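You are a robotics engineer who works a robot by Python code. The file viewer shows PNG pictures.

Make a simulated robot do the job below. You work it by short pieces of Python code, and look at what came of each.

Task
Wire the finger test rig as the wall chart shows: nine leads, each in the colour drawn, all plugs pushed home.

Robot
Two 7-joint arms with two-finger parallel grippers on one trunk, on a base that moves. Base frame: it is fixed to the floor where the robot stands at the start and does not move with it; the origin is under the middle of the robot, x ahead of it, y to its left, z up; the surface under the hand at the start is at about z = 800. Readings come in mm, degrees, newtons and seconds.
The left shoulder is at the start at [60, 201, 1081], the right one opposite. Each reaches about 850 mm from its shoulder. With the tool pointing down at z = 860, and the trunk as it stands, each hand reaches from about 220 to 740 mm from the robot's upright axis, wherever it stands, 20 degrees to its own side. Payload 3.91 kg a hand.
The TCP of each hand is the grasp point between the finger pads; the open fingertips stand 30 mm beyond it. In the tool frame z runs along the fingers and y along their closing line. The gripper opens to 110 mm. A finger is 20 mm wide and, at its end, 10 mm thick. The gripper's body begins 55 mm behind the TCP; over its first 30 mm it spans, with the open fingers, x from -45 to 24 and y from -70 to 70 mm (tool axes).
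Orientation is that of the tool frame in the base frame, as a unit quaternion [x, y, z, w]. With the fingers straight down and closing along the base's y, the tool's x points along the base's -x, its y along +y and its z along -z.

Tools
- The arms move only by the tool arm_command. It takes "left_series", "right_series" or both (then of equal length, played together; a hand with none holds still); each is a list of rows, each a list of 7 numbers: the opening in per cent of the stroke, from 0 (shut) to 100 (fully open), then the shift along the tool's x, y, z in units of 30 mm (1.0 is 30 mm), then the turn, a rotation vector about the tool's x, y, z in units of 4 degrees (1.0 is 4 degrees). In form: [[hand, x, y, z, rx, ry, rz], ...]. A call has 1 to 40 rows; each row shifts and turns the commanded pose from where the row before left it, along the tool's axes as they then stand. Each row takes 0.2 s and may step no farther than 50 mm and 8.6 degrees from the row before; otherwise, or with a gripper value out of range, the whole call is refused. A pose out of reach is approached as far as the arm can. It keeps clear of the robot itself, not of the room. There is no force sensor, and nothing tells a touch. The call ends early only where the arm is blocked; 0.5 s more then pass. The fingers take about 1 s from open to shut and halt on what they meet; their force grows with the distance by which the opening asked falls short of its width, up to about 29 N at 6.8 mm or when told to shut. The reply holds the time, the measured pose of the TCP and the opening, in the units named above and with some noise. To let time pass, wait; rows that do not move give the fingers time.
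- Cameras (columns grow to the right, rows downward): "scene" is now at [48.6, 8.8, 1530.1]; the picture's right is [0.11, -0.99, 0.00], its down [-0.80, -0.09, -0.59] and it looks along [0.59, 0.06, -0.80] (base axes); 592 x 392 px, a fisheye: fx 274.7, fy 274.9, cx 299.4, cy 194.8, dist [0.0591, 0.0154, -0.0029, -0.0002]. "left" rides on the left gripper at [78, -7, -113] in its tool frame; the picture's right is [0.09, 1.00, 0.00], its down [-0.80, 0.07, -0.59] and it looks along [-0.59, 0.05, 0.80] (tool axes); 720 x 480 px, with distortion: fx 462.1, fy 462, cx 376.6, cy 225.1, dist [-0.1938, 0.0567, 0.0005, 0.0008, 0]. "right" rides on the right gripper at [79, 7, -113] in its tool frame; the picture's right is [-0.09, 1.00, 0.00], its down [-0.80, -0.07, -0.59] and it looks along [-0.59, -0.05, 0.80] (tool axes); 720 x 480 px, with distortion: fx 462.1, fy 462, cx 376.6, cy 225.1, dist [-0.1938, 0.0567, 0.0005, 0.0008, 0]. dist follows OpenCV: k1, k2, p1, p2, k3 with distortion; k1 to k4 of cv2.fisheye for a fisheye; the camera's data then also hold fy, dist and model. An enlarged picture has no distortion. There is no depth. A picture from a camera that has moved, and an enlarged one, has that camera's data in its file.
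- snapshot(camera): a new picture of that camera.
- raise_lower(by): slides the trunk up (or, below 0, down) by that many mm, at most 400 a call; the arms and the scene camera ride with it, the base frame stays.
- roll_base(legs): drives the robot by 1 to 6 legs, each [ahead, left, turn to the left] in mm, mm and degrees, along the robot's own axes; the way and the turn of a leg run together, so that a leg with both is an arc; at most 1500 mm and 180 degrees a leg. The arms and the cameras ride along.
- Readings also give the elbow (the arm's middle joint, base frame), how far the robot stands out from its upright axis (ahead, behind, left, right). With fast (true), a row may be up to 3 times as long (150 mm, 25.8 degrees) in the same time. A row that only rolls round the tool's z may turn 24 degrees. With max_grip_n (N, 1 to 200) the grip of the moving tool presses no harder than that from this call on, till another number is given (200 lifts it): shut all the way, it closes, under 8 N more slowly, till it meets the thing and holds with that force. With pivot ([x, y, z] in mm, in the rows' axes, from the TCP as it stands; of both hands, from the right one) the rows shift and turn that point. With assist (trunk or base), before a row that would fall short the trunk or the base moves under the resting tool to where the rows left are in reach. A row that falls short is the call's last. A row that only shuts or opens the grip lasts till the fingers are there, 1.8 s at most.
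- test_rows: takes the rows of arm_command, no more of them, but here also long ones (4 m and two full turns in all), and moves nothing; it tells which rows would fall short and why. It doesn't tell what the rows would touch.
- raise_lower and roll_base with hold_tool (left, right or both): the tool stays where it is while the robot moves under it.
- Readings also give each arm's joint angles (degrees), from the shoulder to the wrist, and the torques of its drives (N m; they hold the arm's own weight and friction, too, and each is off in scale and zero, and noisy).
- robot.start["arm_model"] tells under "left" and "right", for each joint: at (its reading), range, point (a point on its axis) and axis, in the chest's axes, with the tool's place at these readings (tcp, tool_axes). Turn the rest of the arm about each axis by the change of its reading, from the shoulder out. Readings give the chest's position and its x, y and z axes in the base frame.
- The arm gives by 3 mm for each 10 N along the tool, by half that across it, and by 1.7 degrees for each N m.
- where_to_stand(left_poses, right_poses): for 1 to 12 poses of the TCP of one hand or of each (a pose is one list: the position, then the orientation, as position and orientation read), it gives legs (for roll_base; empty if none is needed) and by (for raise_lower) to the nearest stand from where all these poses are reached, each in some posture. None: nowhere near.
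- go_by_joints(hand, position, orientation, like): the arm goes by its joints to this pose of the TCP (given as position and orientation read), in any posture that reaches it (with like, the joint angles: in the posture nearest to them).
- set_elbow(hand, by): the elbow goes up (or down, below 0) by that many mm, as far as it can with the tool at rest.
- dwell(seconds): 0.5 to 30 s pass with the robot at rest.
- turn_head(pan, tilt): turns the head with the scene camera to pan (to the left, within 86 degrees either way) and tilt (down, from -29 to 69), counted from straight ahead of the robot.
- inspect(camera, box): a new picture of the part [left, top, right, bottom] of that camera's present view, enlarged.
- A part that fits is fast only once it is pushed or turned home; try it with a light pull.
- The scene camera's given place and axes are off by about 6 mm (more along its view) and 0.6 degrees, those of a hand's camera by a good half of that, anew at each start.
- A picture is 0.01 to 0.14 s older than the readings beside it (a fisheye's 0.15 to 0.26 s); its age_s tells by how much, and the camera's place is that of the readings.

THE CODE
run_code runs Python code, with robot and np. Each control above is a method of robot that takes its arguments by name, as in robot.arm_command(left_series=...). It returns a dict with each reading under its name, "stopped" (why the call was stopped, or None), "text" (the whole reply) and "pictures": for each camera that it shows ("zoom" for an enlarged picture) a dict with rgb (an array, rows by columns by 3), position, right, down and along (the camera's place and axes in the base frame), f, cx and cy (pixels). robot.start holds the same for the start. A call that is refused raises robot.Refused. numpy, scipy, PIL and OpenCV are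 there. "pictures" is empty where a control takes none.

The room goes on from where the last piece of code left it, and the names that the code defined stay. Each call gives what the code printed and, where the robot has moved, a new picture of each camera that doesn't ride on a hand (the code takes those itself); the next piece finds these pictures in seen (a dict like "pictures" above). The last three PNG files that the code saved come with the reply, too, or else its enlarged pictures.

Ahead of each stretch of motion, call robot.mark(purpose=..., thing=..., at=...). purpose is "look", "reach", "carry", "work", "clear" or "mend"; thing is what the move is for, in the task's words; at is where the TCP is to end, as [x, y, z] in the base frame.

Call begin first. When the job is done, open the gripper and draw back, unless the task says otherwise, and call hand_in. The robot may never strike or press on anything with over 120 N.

Request:
begin()

```text
The code runs in /workdir/runs/start0.
t: 0.0
left_position: [351.9, 274.4, 1167.5]
left_orientation: [0.0, 1.0, 0.0, -0.001]
left_gripper_width: 109.9
left_joint angles: [-0.4, -3.0, 5.7, 99.8, -19.7, 85.6, 8.1]
left_joint torques: [-2.46, -4.8, 1.69, -6.17, 0.05, -0.02, 0.01]
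left_elbow: [44.2, 315.6, 1395.8]
right_position: [369.7, -76.9, 1075.4]
right_orientation: [0.0, 1.0, 0.0, 0.0]
right_gripper_width: 110.2
right_joint angles: [-29.3, 17.7, 2.0, 107.0, -19.2, 67.3, 40.6]
right_joint torques: [-3.05, -8.8, 1.2, -4.62, -0.01, 0.0, -0.05]
right_elbow: [148.9, -262.6, 1398.8]
trunk travel left (down, up): [-525.0, 65.0]
robot x, y, heading: [-0.2, -0.9, -0.3]
stands out: [422.0, 287.0, 383.0, 334.0]
chest position: [2.5, 0.2, 1081.5]
chest axes: [[1.0, 0.0, -0.0012], [0.0, 1.0, -0.0004], [0.0012, 0.0004, 1.0]]
head pan, tilt: [6.1, 53.5]
at 0 s; pictures: scene
```

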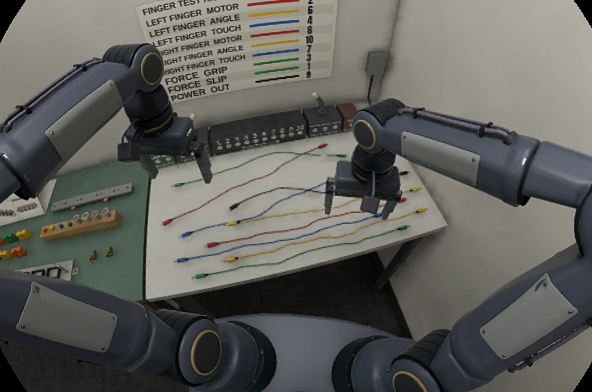

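```python
from PIL import Image
import cv2, json
def save(p,name,scale=1):
    im=Image.fromarray(p['rgb'] if isinstance(p,dict) else p)
    if scale!=1: im=im.resize((int(im.width*scale),int(im.height*scale)),Image.LANCZOS)
    im.save(name)
print(robot.start.keys())
print({k:v for k,v in robot.start['pictures']['scene'].items() if k!='rgb'})
print(robot.start['arm_model'])
r=robot.inspect(camera='scene',box=[130,0,350,120]); print(r['text']); save(r['pictures']['zoom'],'a.png')
print({k:v for k,v in r['pictures']['zoom'].items() if k!='rgb'},r['pictures']['zoom']['rgb'].shape)
r=robot.inspect(camera='scene',box=[140,80,380,200]); save(r['pictures']['zoom'],'b.png')
r=robot.inspect(camera='scene',box=[140,120,450,310]); save(r['pictures']['zoom'],'c.png')
```

```text
dict_keys(['stopped', 'text', 't', 'left_position', 'left_orientation', 'left_gripper_width', 'left_joint angles', 'left_joint torques', 'left_elbow', 'right_position', 'right_orientation', 'right_gripper_width', 'right_joint angles', 'right_joint torques', 'right_elbow', 'trunk travel left (down, up)', 'robot x, y, heading', 'stands out', 'chest position', 'chest axes', 'head pan, tilt', 'pictures', 'arm_model'])
{'position': array([  48.6,    8.8, 1530.1]), 'right': array([ 1.062e-01, -9.943e-01,  3.000e-04]), 'down': array([-0.7996, -0.0856, -0.5944]), 'along': array([ 0.5911,  0.0629, -0.8041]), 'f': 274.7, 'cx': 299.4, 'cy': 194.8, 'fy': 274.9, 'dist': array([ 0.0591,  0.0154, -0.0029, -0.0002]), 'model': 'fisheye', 'age_s': 0.203}
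{'left': {'at': [-0.44, -2.95, 5.71, 99.84, -19.7, 85.61, 8.1], 'range': [[-129.0, 129.0], [-84.0, 118.0], [-147.0, 147.0], [2.0, 152.0], [-164.0, 164.0], [-115.0, 115.0], [-172.0, 172.0]], 'point': [[58.9, 145.8, -150.8], [58.7, 201.0, 0.4], [53.4, 235.7, 95.5], [40.9, 316.7, 317.4], [139.5, 302.7, 309.9], [348.9, 272.9, 293.9], [349.0, 272.9, 223.9]], 'axis': [[-0.0011, 0.3425, 0.9395], [0.0081, 0.9395, -0.3425], [0.0527, -0.3424, -0.9381], [0.1075, 0.9359, -0.3356], [-0.9872, 0.1405, 0.0755], [0.1409, 0.99, 0.0006], [-0.0012, -0.0005, 1.0]], 'slides': [False, False, False, False, False, False, False], 'tcp': [349.2, 273.0, 88.9], 'tool_axes': [[-1.0, 0.0, -0.0012], [0.0, 1.0, 0.0005], [0.0012, 0.0005, -1.0]]}, 'right': {'at': [-29.29, 17.74, 2.04, 106.97, -19.21, 67.25, 40.63], 'range': [[-129.0, 129.0], [-84.0, 118.0], [-147.0, 147.0], [2.0, 152.0], [-164.0, 164.0], [-115.0, 115.0], [-172.0, 172.0]], 'point': [[58.9, -146.6, -151.0], [58.7, -201.9, 0.2], [85.5, -220.8, 96.1], [148.1, -265.1, 320.0], [218.1, -205.1, 281.5], [366.6, -77.6, 199.7], [366.7, -77.6, 129.7]], 'axis': [[0.0011, 0.3433, -0.9392], [-0.4895, 0.8192, 0.2988], [0.2646, -0.187, 0.9461], [-0.5188, 0.7993, 0.3031], [0.7003, 0.6008, -0.3857], [-0.6513, 0.7589, -0.0004], [0.0011, 0.0004, -1.0]], 'slides': [False, False, False, False, False, False, False], 'tcp': [366.9, -77.5, -5.4], 'tool_axes': [[-1.0, -0.0001, -0.0011], [-0.0001, 1.0, 0.0004], [0.0011, 0.0004, -1.0]]}}
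2.10 times; it has an f, cx and cy of its own
{'position': array([  48.6,    8.8, 1530.1]), 'right': array([ 1.062e-01, -9.943e-01,  3.000e-04]), 'down': array([-0.7996, -0.0856, -0.5944]), 'along': array([ 0.5911,  0.0629, -0.8041]), 'f': 576.6, 'cx': 467.4, 'cy': 645.3, 'age_s': 0.203} (592, 592, 3)
at 0 s; pictures: a.png, b.png, c.png
```

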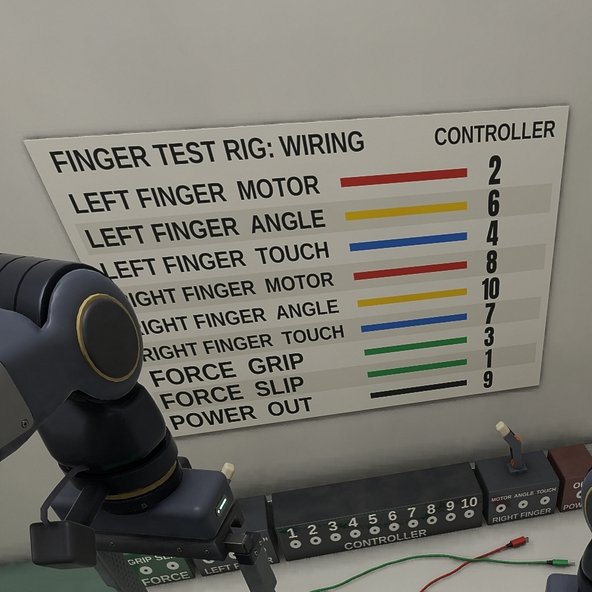

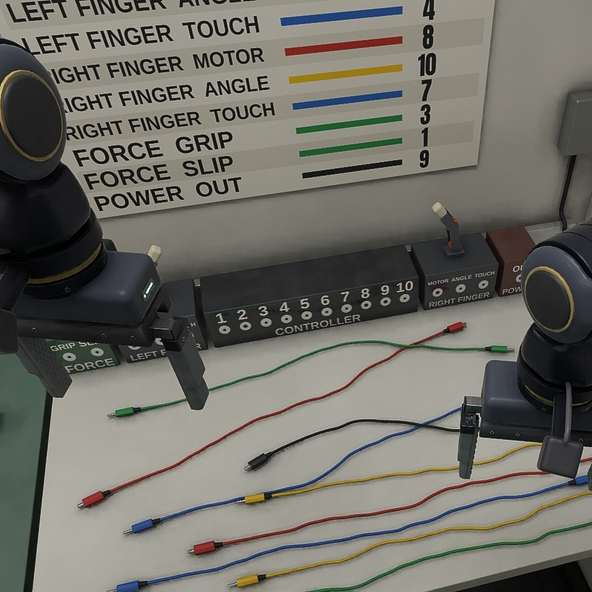

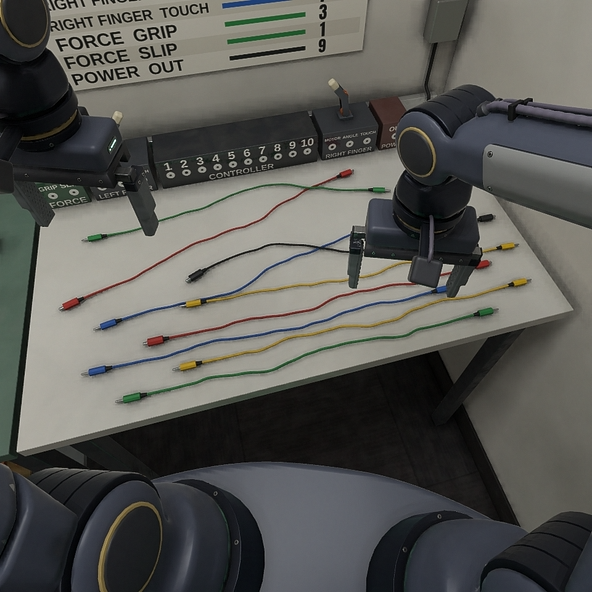

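```python
r=robot.snapshot(camera='left'); pl=r['pictures']['left']; save(pl,'a.png'); print(r['text'])
r=robot.snapshot(camera='right'); pr=r['pictures']['right']; save(pr,'b.png')
print({k:v for k,v in pr.items() if k!='rgb'})
r=robot.inspect(camera='scene',box=[205,100,305,160]); save(r['pictures']['zoom'],'c.png')
```

```text
taken
{'position': array([ 291.6,  -68.4, 1187.7]), 'right': array([ 8.850e-02,  9.961e-01, -1.000e-04]), 'down': array([ 0.8011, -0.0711,  0.5942]), 'along': array([ 0.5919, -0.0527, -0.8043]), 'f': 462.1, 'cx': 376.6, 'cy': 225.1, 'fy': 462.0, 'dist': array([-0.1938,  0.0567,  0.0005,  0.0008,  0.    ]), 'model': 'radial', 'age_s': 0.037}
at 0 s; pictures: a.png, b.png, c.png
```

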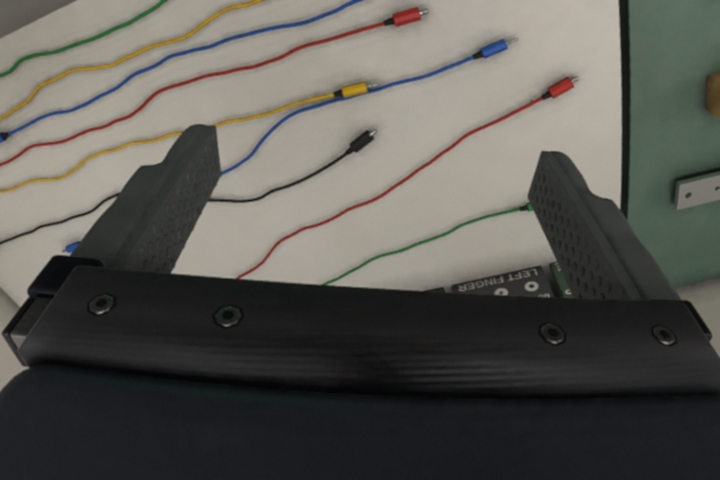

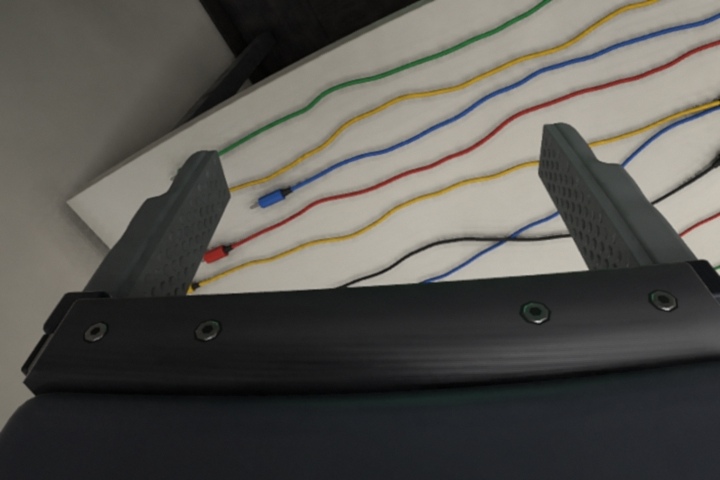

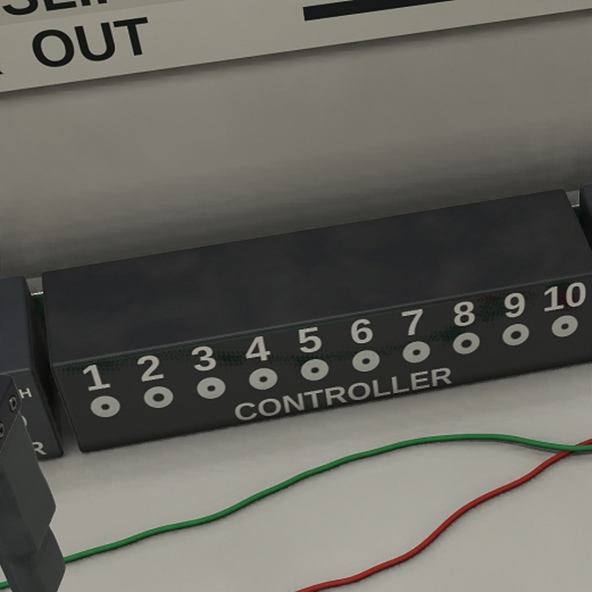

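```python
from scipy.spatial.transform import Rotation as Rot
np.set_printoptions(precision=1,suppress=True,linewidth=160)
def camR(p): return np.array([p['right'],p['down'],p['along']]).T
def Kmat(p): return np.array([[p['f'],0,p['cx']],[0,p.get('fy',p['f']),p['cy']],[0,0,1.]])
def ray(p,uv):
    uv=np.array(uv,float).reshape(-1,1,2)
    m=p.get('model')
    if m=='fisheye': n=cv2.fisheye.undistortPoints(uv,Kmat(p),np.array(p['dist']))
    elif m=='radial': n=cv2.undistortPointsIter(uv,Kmat(p),np.array(p['dist']),None,None,(3,100,1e-9))
    else: n=(uv-[p['cx'],p['cy']])/p['f']
    n=n.reshape(-1,2); d=np.c_[n,np.ones(len(n))]@camR(p).T
    d/=np.linalg.norm(d,axis=1)[:,None]
    return d[0] if len(d)==1 else d
def proj(p,X):
    X=np.array(X,float).reshape(-1,3); c=(X-p['position'])@camR(p)
    m=p.get('model')
    if m=='fisheye':
        r=np.hypot(c[:,0],c[:,1]); th=np.arctan2(r,c[:,2]); k=p['dist']
        td=th*(1+k[0]*th**2+k[1]*th**4+k[2]*th**6+k[3]*th**8); n=c[:,:2]*(td/np.maximum(r,1e-9))[:,None]
    else:
        n=c[:,:2]/c[:,2:]
        if m=='radial':
            k1,k2,p1,p2,k3=p['dist']; x,y=n.T; r2=x*x+y*y; g=1+k1*r2+k2*r2**2+k3*r2**3
            n=np.c_[x*g+2*p1*x*y+p2*(r2+2*x*x), y*g+p1*(r2+2*y*y)+2*p2*x*y]
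    o=n*[p['f'],p.get('fy',p['f'])]+[p['cx'],p['cy']]
    return o[0] if len(o)==1 else o
def onz(p,uv,z):
    d=ray(p,uv); o=np.array(p['position']); t=(z-o[2])/d[...,2]
    return o+d*np.array(t)[...,None]
def onplane(p,uv,P,n):
    d=ray(p,uv); o=np.array(p['position']); t=((np.array(P)-o)@n)/(d@n)
    return o+d*np.array(t)[...,None]
def tri(obs):
    A=np.zeros((3,3));b=np.zeros(3)
    for p,uv in obs:
        d=ray(p,uv);M=np.eye(3)-np.outer(d,d);A+=M;b+=M@p['position']
    X=np.linalg.solve(A,b)
    return X,[np.linalg.norm(np.cross(ray(p,uv),X-p['position'])) for p,uv in obs]
zc=robot.inspect(camera='scene',box=[140,90,450,310])['pictures']['zoom']; save(zc,'a.png',2)
zl=robot.inspect(camera='scene',box=[150,170,270,290])['pictures']['zoom']; save(zl,'b.png',1.5)
zr=robot.inspect(camera='scene',box=[320,130,440,250])['pictures']['zoom']; save(zr,'c.png',1.5)
```

```text
at 0 s; pictures: a.png, b.png, c.png
```

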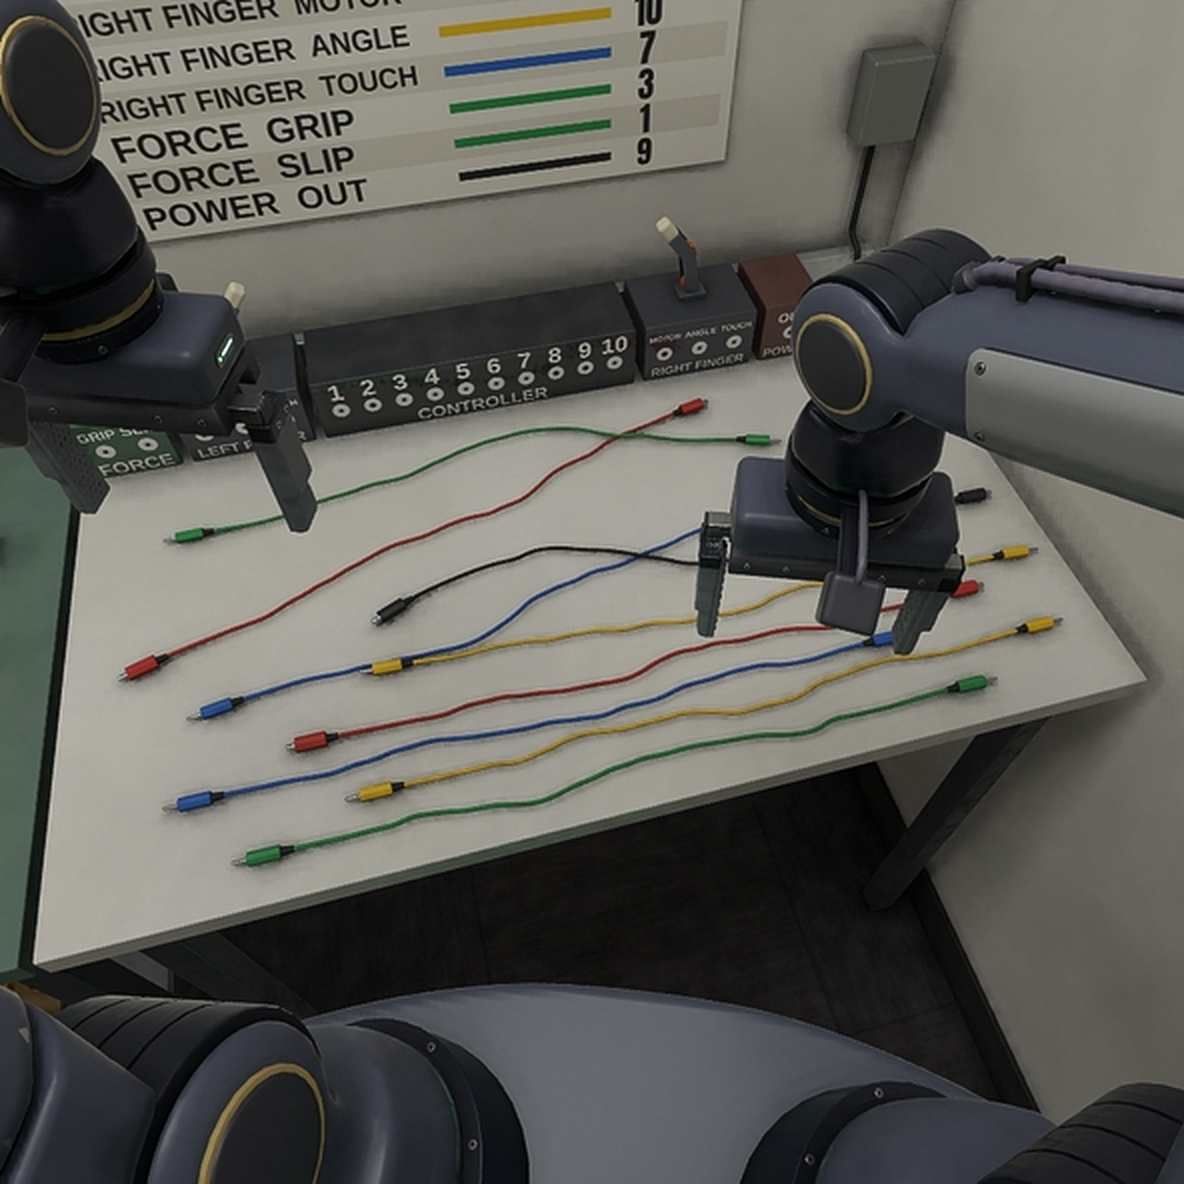

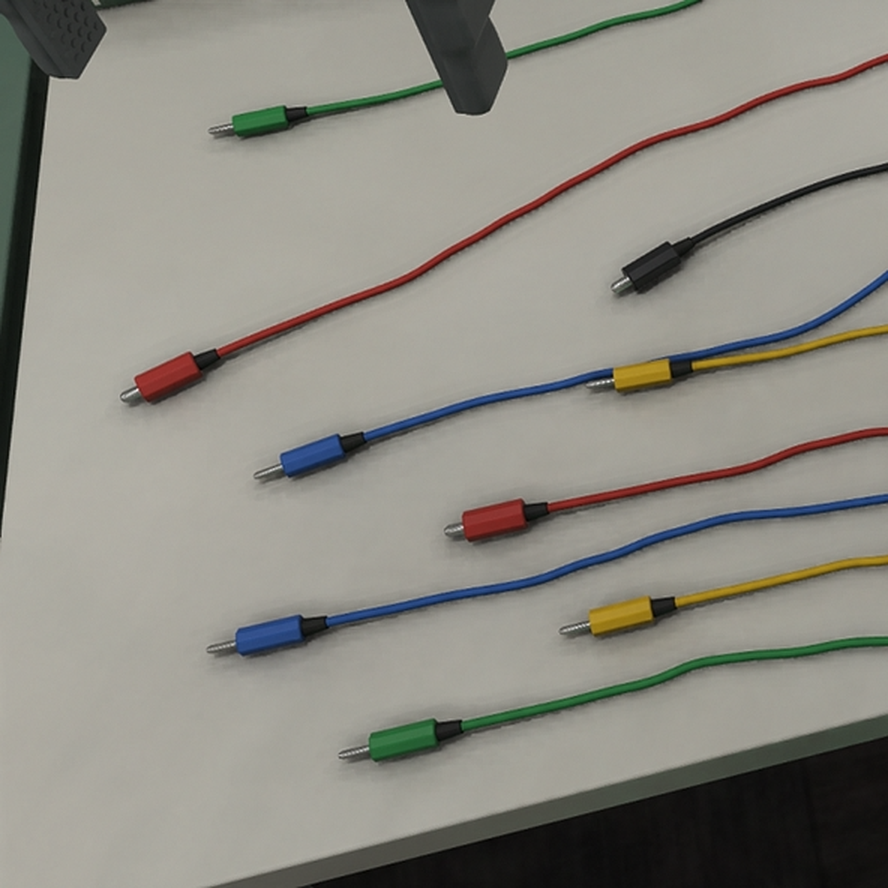

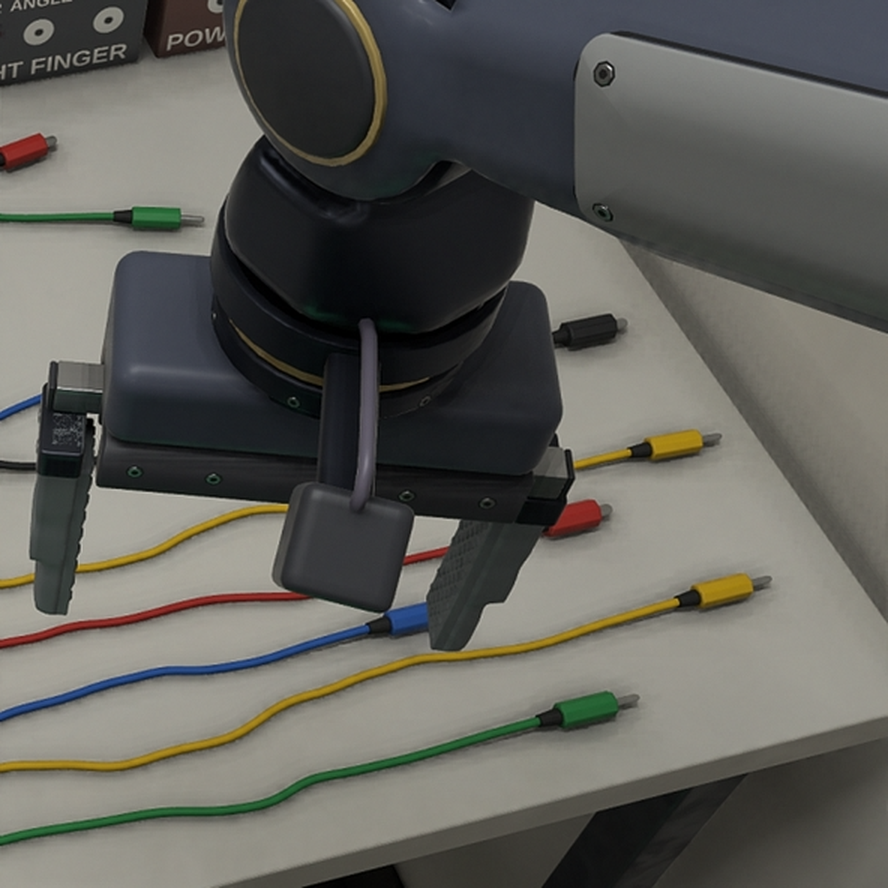

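```python
# plug body centres: zl (1.5x), left cam
for nm,a,b in [('red1',(168,376),(561,88)),('blue1',(312,454),(493,49)),('yel',(641,375),(353,90)),('blk',(652,265),(362,141)),('red2',(494,519),(407,17))]:
    print(nm,tri([(zl,np.array(a)/1.5),(pl,b)]))
print(tri([(zr,np.array((410,618))/1.5),(pr,(271,199))]))
print(tri([(zr,np.array((578,516))/1.5),(pr,(215,254))]))
print('corner',tri([(zc,np.array((1146,680))/2),(pr,(67,202))]))
for nm,uv in [('FL',(35,962)),('FR',(1146,680)),('Ledge',(80,512)),('Redge',(990,455)),('ctlL',(325,435)),('ctlR',(634,382)),('rfL',(643,379)),('rfR',(752,361)),('forceL',(105,476)),('forceR',(182,463)),('lfL',(190,462)),('lfR',(313,440))]:
    print(nm,onz(zc,np.array(uv)/2,800))
```

```text
red1 (array([420. , 479.5, 812.5]), [np.float64(1.1464149478482295), np.float64(1.1464149478482322)])
blue1 (array([387.7, 396.5, 812.8]), [np.float64(0.512101937385088), np.float64(0.5121019373848936)])
yel (array([446.4, 258.1, 810.1]), [np.float64(0.18509764911935628), np.float64(0.18509764911934928)])
blk (array([510.8, 271.4, 803.2]), [np.float64(1.5072770696479934), np.float64(1.507277069647785)])
red2 (array([366.4, 305.6, 809. ]), [np.float64(0.7191515115820369), np.float64(0.7191515115821276)])
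(array([ 558. , -209.7,  762. ]), [np.float64(0.5058781954190721), np.float64(0.5058781954189158)])
(array([ 635. , -302.1,  756. ]), [np.float64(0.9349171593604932), np.float64(0.9349171593603816)])
corner (array([ 523. , -444.8,  784.5]), [np.float64(0.849451285155157), np.float64(0.8494512851549795)])
FL [171.1 461.3 800. ]
FR [ 512.2 -435.   800. ]
Ledge [600.7 628.6 800. ]
Redge [ 786.1 -332.3  800. ]
ctlL [738.  406.2 800. ]
ctlR [861.9  69.1 800. ]
rfL [868.3  59.  800. ]
rfR [914.1 -68.9 800. ]
forceL [652.2 624.7 800. ]
forceR [679.6 549.3 800. ]
lfL [681.9 541.1 800. ]
lfR [728.9 417.2 800. ]
at 0 s; pictures: none, as the robot has not moved
```

```python
TH=np.radians(20.5)
def setTH(t):
    global TH,U,V,Z,RT
    TH=t;U=np.array([np.cos(t),np.sin(t),0]);V=np.array([-np.sin(t),np.cos(t),0]);Z=np.array([0,0,1.]);RT=np.array([U,V,Z]).T
setTH(TH)
def T(X): return np.array(X)@RT
def B(X): return np.array(X)@RT.T
pts={'g1L':(188,536),'g1R':(757,440),'r1L':(142,668),'r1R':(691,406),'kL':(391,609),'kR':(971,495),'b1L':(216,709),'y1L':(386,667),'y1R':(1014,552),'r2L':(310,741),'r2R':(965,589),'b2L':(195,801),'b2R':(882,638),'y2L':(375,792),'y2R':(1041,625),'g2L':(263,855),'g2R':(972,684)}
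for k,uv in pts.items(): print(k,T(onz(zc,np.array(uv)/2,808)))
for nm,uv in [('FL',(35,962)),('FR',(1146,680)),('Ledge',(80,512)),('Redge',(990,455)),('ctlL',(325,435)),('ctlR',(634,382)),('rfL',(643,379)),('rfR',(752,361)),('forceL',(105,476)),('forceR',(182,463)),('lfL',(190,462)),('lfR',(313,440)),('back',(840,254))]:
    print(nm,T(onz(zc,np.array(uv)/2,800)))
print('baseboard',T(onz(zc,np.array([(905,880),(1000,1060)])/2,0)))
for z in (200,300,400,500): print('basefront',z,onz(zc,np.array([(520,983),(800,1030),(940,1095)])/2,z))
zs=robot.inspect(camera='scene',box=[255,95,355,155])['pictures']['zoom']; save(zs,'a.png',2)
zk=robot.inspect(camera='scene',box=[260,135,320,225])['pictures']['zoom']; save(zk,'b.png',1.5)
```

```text
g1L [713.8 265.1 808. ]
g1R [ 698.3 -341.7  808. ]
r1L [564.  302.8 808. ]
r1R [ 768.  -287.1  808. ]
kL [572.7  74.9 808. ]
kR [ 566.2 -532.6  808. ]
b1L [503.8 237.1 808. ]
y1L [509.5  86.3 808. ]
y1R [ 486.5 -538.3  808. ]
r2L [451.5 158.  808. ]
r2R [ 457.3 -469.1  808. ]
b2L [419.8 253.8 808. ]
b2R [ 425.5 -367.2  808. ]
y2L [390.5 107.9 808. ]
y2R [ 401.4 -519.1  808. ]
g2L [359.3 200.2 808. ]
g2R [ 359.9 -425.5  808. ]
FL [321.8 372.1 800. ]
FR [ 327.4 -586.8  800. ]
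Ledge [782.8 378.5 800. ]
Redge [ 619.9 -586.5  800. ]
ctlL [833.5 122.  800. ]
ctlR [ 831.6 -237.1  800. ]
rfL [ 833.9 -248.8  800. ]
rfR [ 832.1 -384.6  800. ]
forceL [829.7 356.8 800. ]
forceR [828.9 276.5 800. ]
lfL [828.3 268.1 800. ]
lfR [828.9 135.5 800. ]
back [1006.7 -572.2  800. ]
baseboard [[ 396.5 -605.1    0. ]
 [ 114.6 -626.6    0. ]]
basefront 200 [[ 316.2  162.8  200. ]
 [ 298.4 -215.8  200. ]
 [ 241.8 -392.2  200. ]]
basefront 300 [[ 296.1  151.2  300. ]
 [ 279.6 -198.9  300. ]
 [ 227.2 -362.1  300. ]]
basefront 400 [[ 276.   139.7  400. ]
 [ 260.8 -182.   400. ]
 [ 212.7 -331.9  400. ]]
basefront 500 [[ 255.8  128.1  500. ]
 [ 242.  -165.1  500. ]
 [ 198.2 -301.8  500. ]]
at 0 s; pictures: a.png, b.png
```

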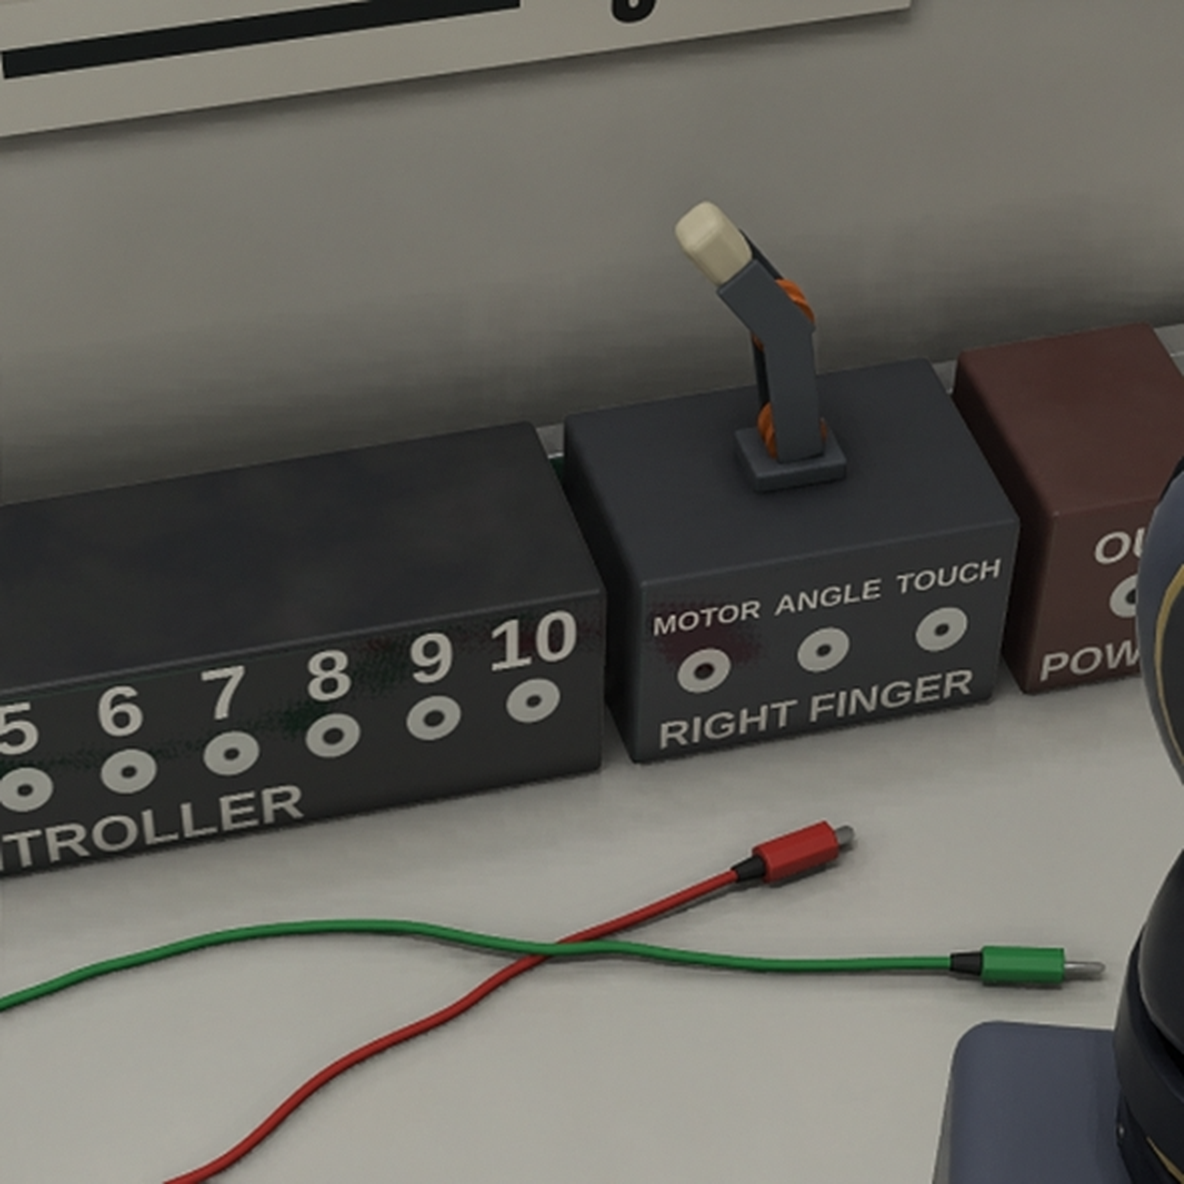

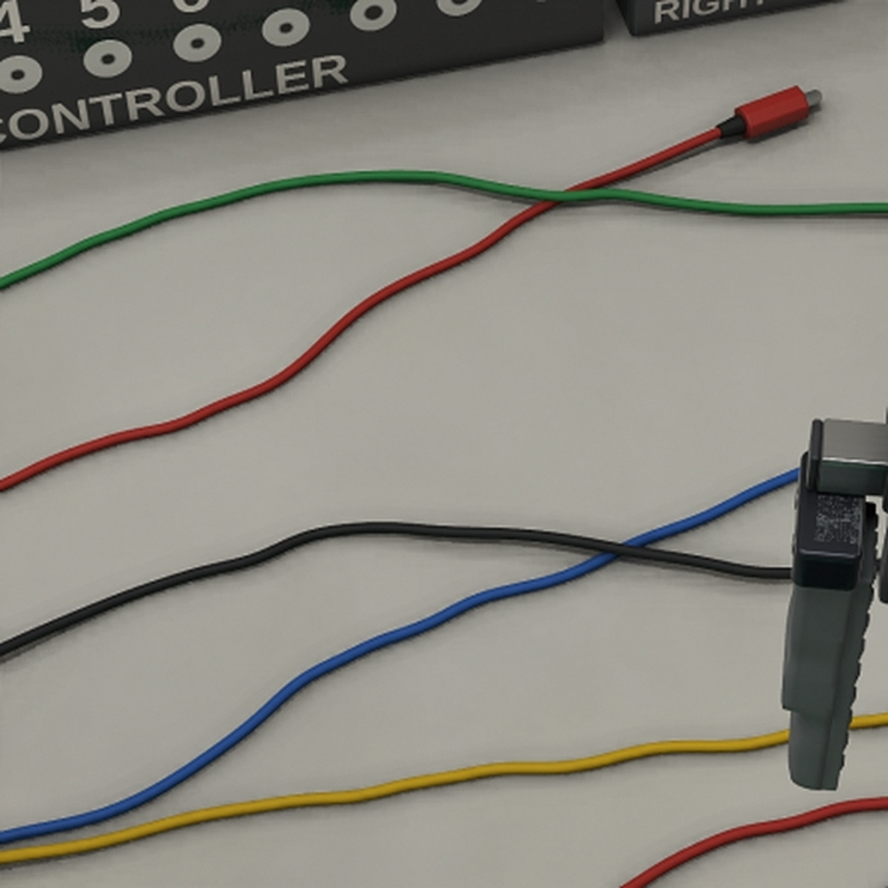

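```python
zz=robot.inspect(camera='scene',box=[120,270,280,380])['pictures']['zoom']; save(zz,'a.png',1.5)
print(T(onz(zc,np.array([(150,945),(215,930),(990,735),(1045,722)])/2,700)))
print(T(onz(zc,np.array([(870,905),(900,900)])/2,0)))
# sockets on plane u=832
for k,uv in dict(s1=(341,411),s10=(614,363),rm=(664,355),rt=(734,342),grip=(105,452),slip=(147,444),top=(308,381)).items():
    print(k,T(onplane(zc,np.array(uv)/2,U*832,U)))
print('finger tip', T(onplane(zs,np.array((700,215))/2,U*880,U)), T(onz(zs,np.array((790,460))/2,895)))
AM=robot.start['arm_model']
for h in AM:
    P=np.array(AM[h]['point']); print(np.linalg.norm(P[3]-P[1]),np.linalg.norm(P[5]-P[3]),np.linalg.norm(AM[h]['tcp']-P[5]))
```

```text
[[ 349.1  329.   700. ]
 [ 348.   274.2  700. ]
 [ 349.  -477.6  700. ]
 [ 348.3 -538.5  700. ]]
[[ 373.2 -531.5    0. ]
 [ 368.4 -582.9    0. ]]
s1 [832.   96.8 832.1]
s10 [ 832.  -212.8  833.7]
rm [ 832.  -272.6  832.8]
rt [ 832.  -357.8  834.3]
grip [832.  343.5 831.4]
slip [832.  300.5 832.5]
top [832.  119.6 880.4]
finger tip [ 880.  -278.9  974.5] [ 857.4 -306.8  895. ]
337.92355644435327 311.9850797714532 205.0002439022939
338.0216561109658 312.04260926995215 205.10024378337536
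at 0 s; pictures: a.png
```

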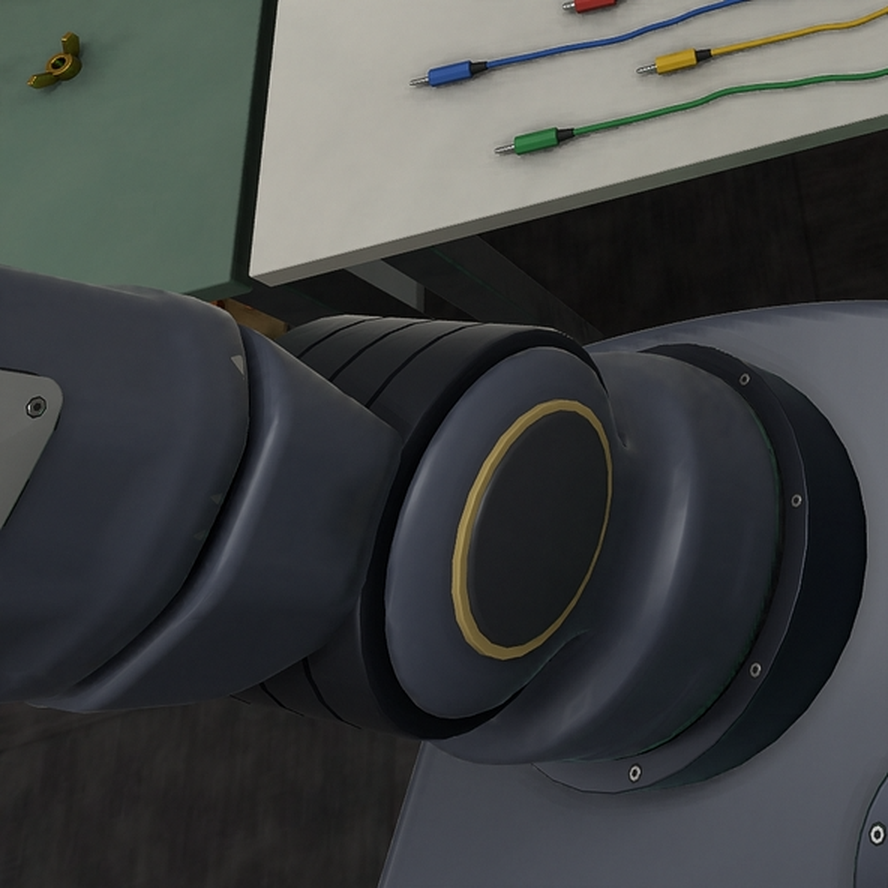

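```python
for z in (200,300,400,600,880):
    print(z,onz(zz,np.array([(420,745),(380,886),(590,343),(720,312),(880,301)])/1.5,z)[:,:2].round().tolist())
z2=robot.inspect(camera='scene',box=[280,280,440,392])['pictures']['zoom']; save(z2,'a.png',1.5)
```

```text
200 [[-93.0, 490.0], [-185.0, 488.0], [243.0, 438.0], [288.0, 307.0], [318.0, 136.0]]
300 [[-83.0, 454.0], [-168.0, 452.0], [229.0, 406.0], [270.0, 285.0], [298.0, 126.0]]
400 [[-72.0, 418.0], [-150.0, 416.0], [214.0, 374.0], [252.0, 262.0], [277.0, 117.0]]
600 [[-51.0, 345.0], [-115.0, 344.0], [185.0, 309.0], [216.0, 217.0], [237.0, 97.0]]
880 [[-21.0, 244.0], [-66.0, 243.0], [144.0, 219.0], [166.0, 155.0], [180.0, 71.0]]
at 0 s; pictures: a.png
```

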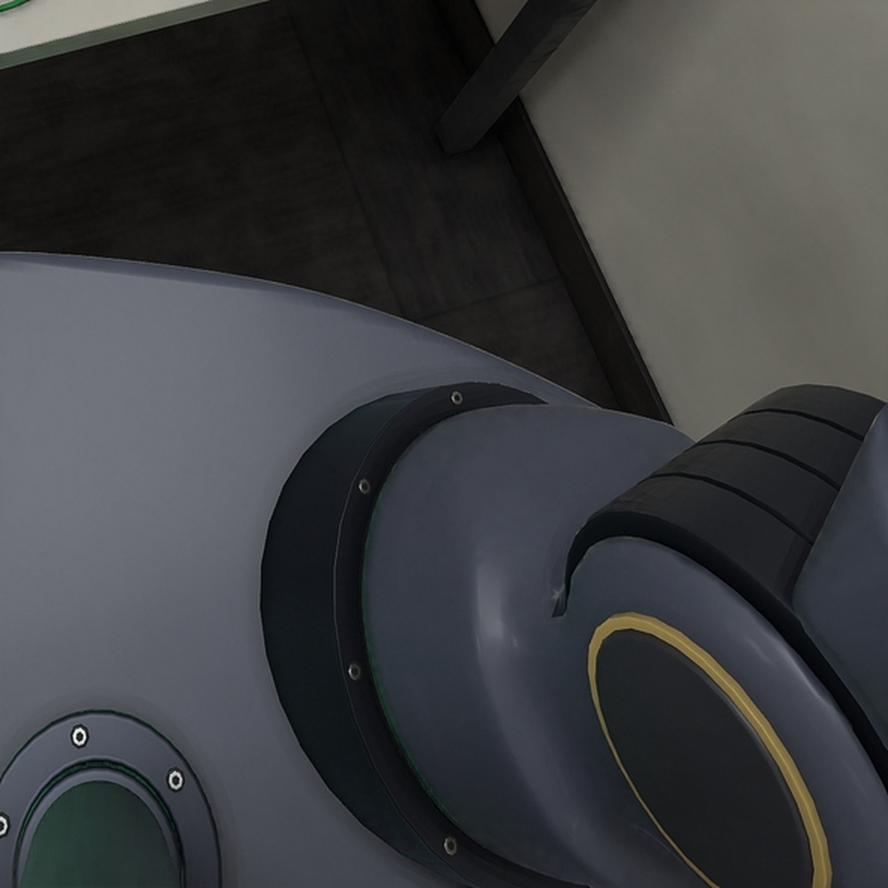

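```python
S={}
def upd(r):
    for k,v in r.items():
        if k not in('pictures','text'): S[k]=v
    return r
upd(robot.start)
def drive(u,v,hd):
    x,y,h=S['robot x, y, heading']; tgt=B([u,v,0])[:2]; th=np.radians(np.degrees(TH)+hd-h)
    D=tgt-[x,y]; a=-np.radians(h)-th/2
    w=np.array([[np.cos(a),-np.sin(a)],[np.sin(a),np.cos(a)]])@D*((th/2)/np.sin(th/2))
    leg=[float(w[0]),float(w[1]),float(np.degrees(th))]; print(leg)
    return upd(robot.roll_base(legs=[leg]))
robot.mark(purpose='reach',thing='green lead',at=B([714,265,830]).tolist())
r=drive(103,-45,10); print(r['text'])
r=upd(robot.turn_head(pan=-10,tilt=52)); print(r['head pan, tilt'])
print(T([*S['robot x, y, heading'][:2],0]))
```

```text
[108.5070745864025, -34.70668704838678, 30.799999999999997]
t: 2.0
left_position: [274.7, 412.4, 1168.9]
left_orientation: [-0.268, 0.963, -0.001, -0.001]
left_gripper_width: 109.9
left_joint angles: [-0.4, -3.0, 5.7, 99.9, -19.7, 85.7, 8.1]
left_joint torques: [-2.11, -4.16, 1.62, -6.38, -0.06, -0.02, 0.03]
left_elbow: [-11.5, 292.5, 1400.3]
right_position: [470.5, 122.0, 1075.6]
right_orientation: [-0.268, 0.963, -0.002, -0.001]
right_gripper_width: 110.2
right_joint angles: [-29.3, 17.6, 2.1, 107.1, -19.2, 67.3, 40.6]
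right_joint torques: [-2.36, -7.95, 1.13, -4.91, 0.05, -0.13, -0.04]
right_elbow: [380.1, -154.8, 1399.4]
trunk travel left (down, up): [-525.0, 65.0]
robot x, y, heading: [117.1, -0.8, 30.9]
stands out: [421.0, 287.0, 383.0, 335.0]
chest position: [116.5, -1.7, 1079.7]
chest axes: [[0.8561, 0.5169, -0.0009], [-0.5169, 0.8561, -0.0004], [0.0005, 0.0008, 1.0]]
head pan, tilt: [6.1, 53.5]
[-10.1, 52.0]
[109.3 -41.7   0. ]
at 3 s; pictures: scene
```

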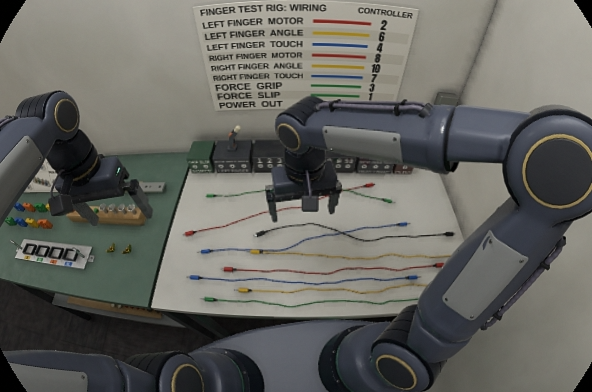

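```python
def zoom(cam,box): return robot.inspect(camera=cam,box=list(map(float,box)))['pictures']['zoom']
zc2=zoom('scene',[170,130,470,320]); save(zc2,'a.png',2)
zb=zoom('scene',[180,110,280,210]); save(zb,'b.png',2)
zch=zoom('scene',[190,0,425,115]); save(zch,'c.png',1.5)
r=robot.snapshot(camera='right'); print(r.keys())
for i in range(4):
    p=robot.snapshot(camera='right')['pictures']['right']; print(p['position'],p['along'].tolist())
print(robot.test_rows(right_series=[[50,0,0,1,0,0,0]]))
```

```text
dict_keys(['stopped', 'text', 'taken', 'pictures'])
[ 400.2   88.7 1188.1] [0.5334, 0.2584, -0.8054]
[ 400.2   88.7 1188.1] [0.5334, 0.2584, -0.8054]
[ 400.2   88.7 1188.1] [0.5334, 0.2584, -0.8054]
[ 400.2   88.7 1188.1] [0.5334, 0.2584, -0.8054]
{'stopped': None, 'text': 'every row is in reach', 'every row is in reach': '', 'pictures': {}}
at 3 s; pictures: scene, a.png, b.png, c.png
```

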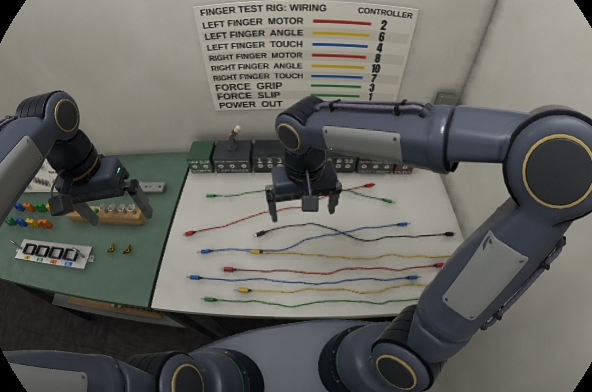

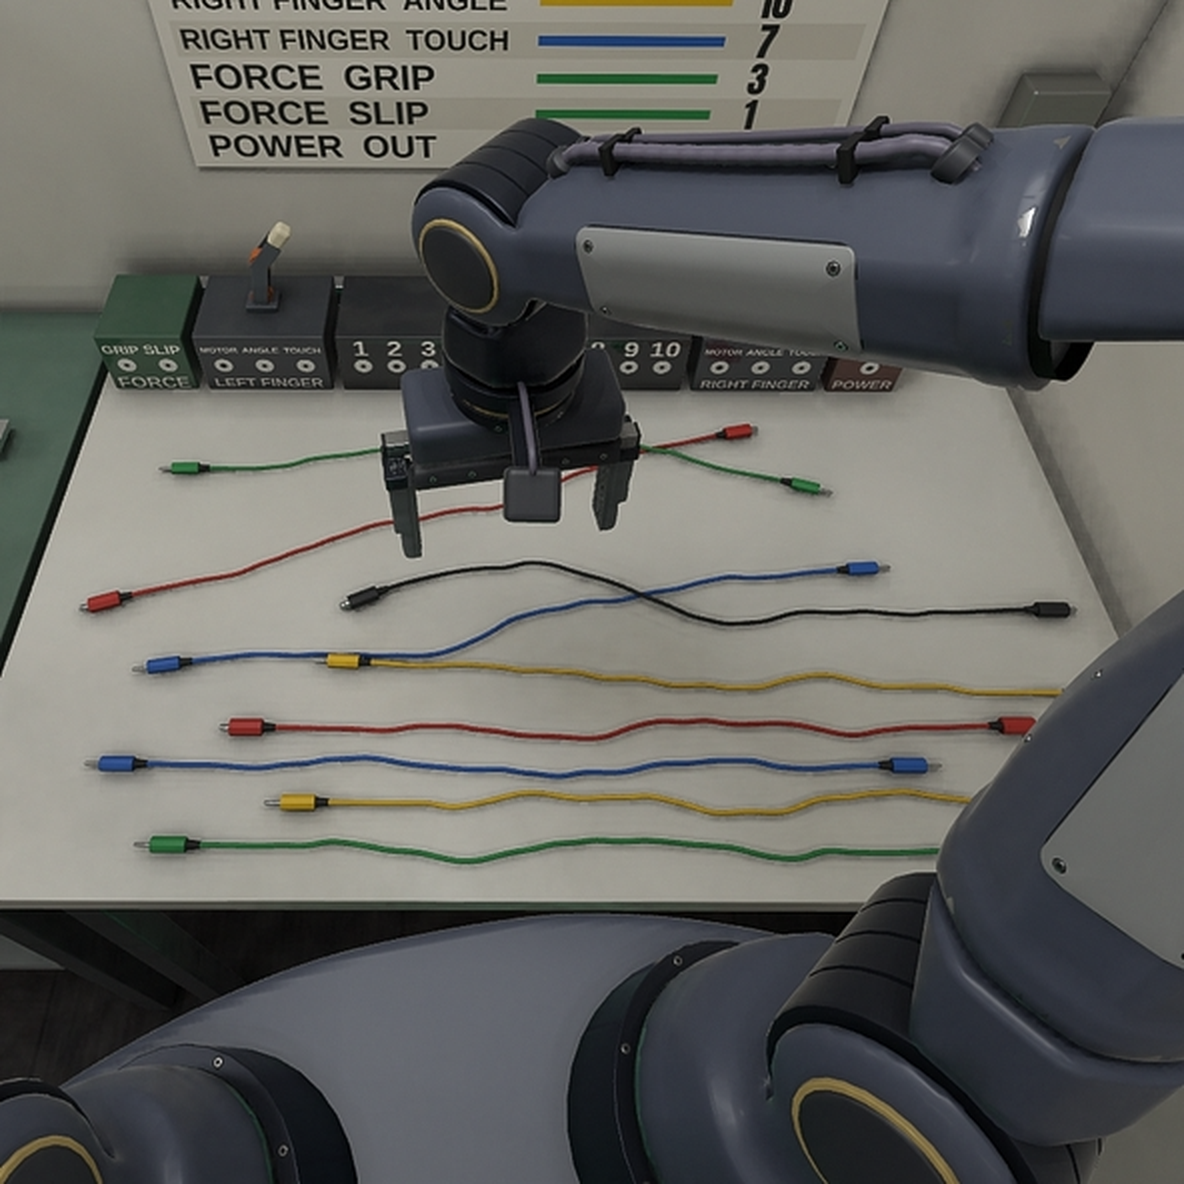

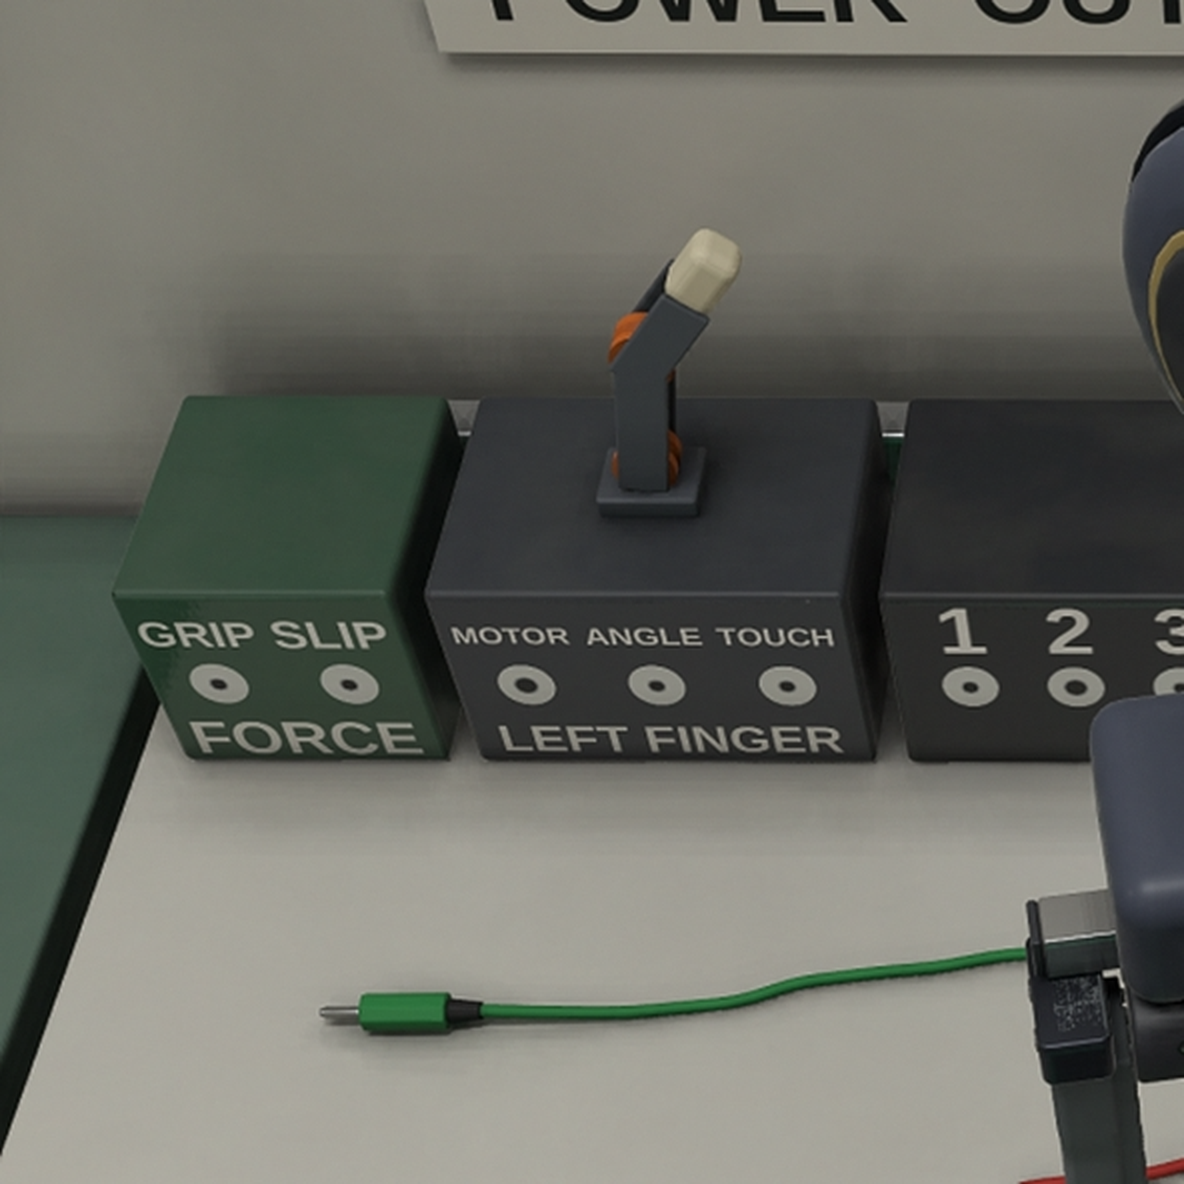

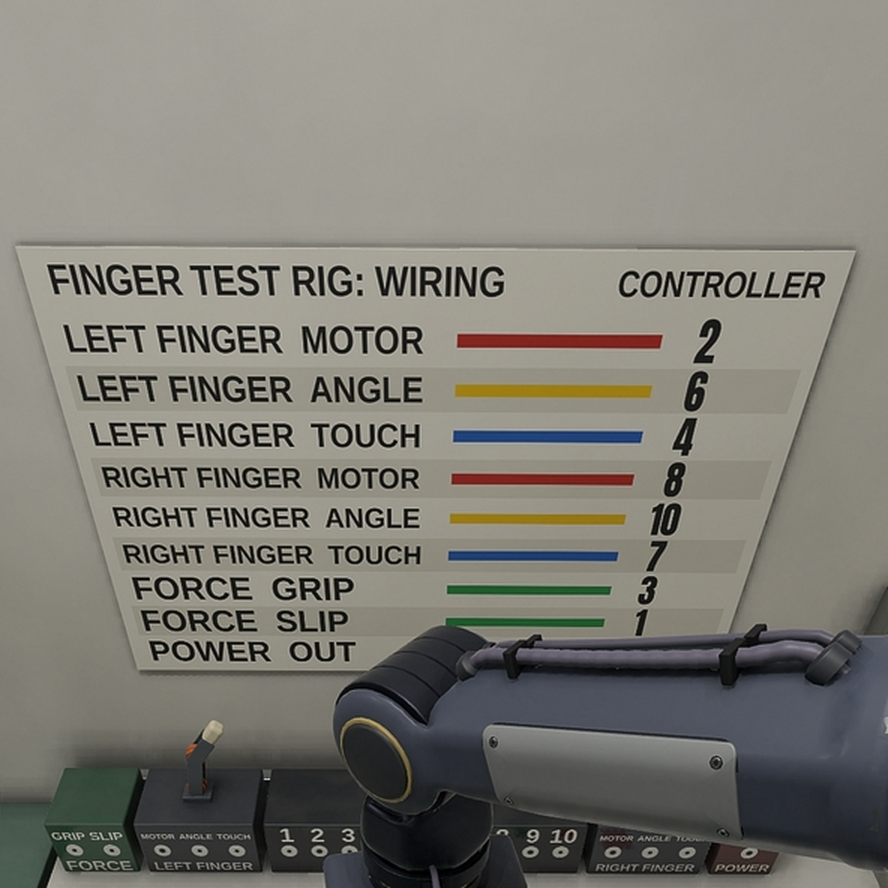

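```python
def pose(h):
    return np.array(S[h+'_position'],float),Rot.from_quat(S[h+'_orientation']).as_matrix()
def toolcam(p,h):
    P,R=pose(h); q=dict(p); q['position']=(np.array(p['position'])-P)@R
    for k in('right','down','along'): q[k]=np.array(p[k])@R
    return q
from PIL import ImageDraw
def overlay(p,pts,sc=1,lines=[],col=(255,0,255)):
    im=Image.fromarray(p['rgb']); im=im.resize((int(im.width*sc),int(im.height*sc)),Image.LANCZOS); d=ImageDraw.Draw(im)
    for X in pts:
        u,v=(proj(p,X)+.5)*sc-.5; d.ellipse([u-2,v-2,u+2,v+2],outline=col)
    for L in lines:
        d.line([tuple((q+.5)*sc-.5) for q in proj(p,L)],fill=col)
    return im
FZ={}
ims=[]
for h in('left','right'):
    for s,box in((-1,[130,100,290,260]),(1,[480,100,640,260])):
        z=zoom(h,box); FZ[h,s]=toolcam(z,h); w=S[h+'_gripper_width']/2*s
        ims.append(overlay(FZ[h,s],[],1,[[[10,w,-20],[10,w,30],[-10,w,30],[-10,w,-20]],[[10,w,30],[10,w+10*s,30],[10,w+10*s,10]]]))
    print({k:(np.round(v,4).tolist()) for k,v in FZ[h,1].items() if k!='rgb'},FZ[h,1]['rgb'].shape)
def grid(ims,n):
    w,hh=ims[0].size; G=Image.new('RGB',(w*n,hh*((len(ims)+n-1)//n)))
    for i,im in enumerate(ims): G.paste(im,(w*(i%n),hh*(i//n)))
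    return G
grid(ims,2).save('a.png')
```

```text
{'position': [79.3913, -6.0372, -114.1964], 'right': [0.0875, 0.9962, -0.0009], 'down': [-0.8014, 0.07, -0.594], 'along': [-0.5917, 0.0526, 0.8045], 'f': 1287.9, 'cx': -183.2, 'cy': 378.4, 'age_s': 0.05} (482, 720, 3)
{'position': [78.527, 8.2474, -114.6929], 'right': [-0.0873, 0.9962, -0.0004], 'down': [-0.8008, -0.0704, -0.5948], 'along': [-0.5926, -0.0516, 0.8038], 'f': 1287.9, 'cx': -183.2, 'cy': 378.4, 'age_s': 0.034} (482, 720, 3)
at 3 s; pictures: a.png
```

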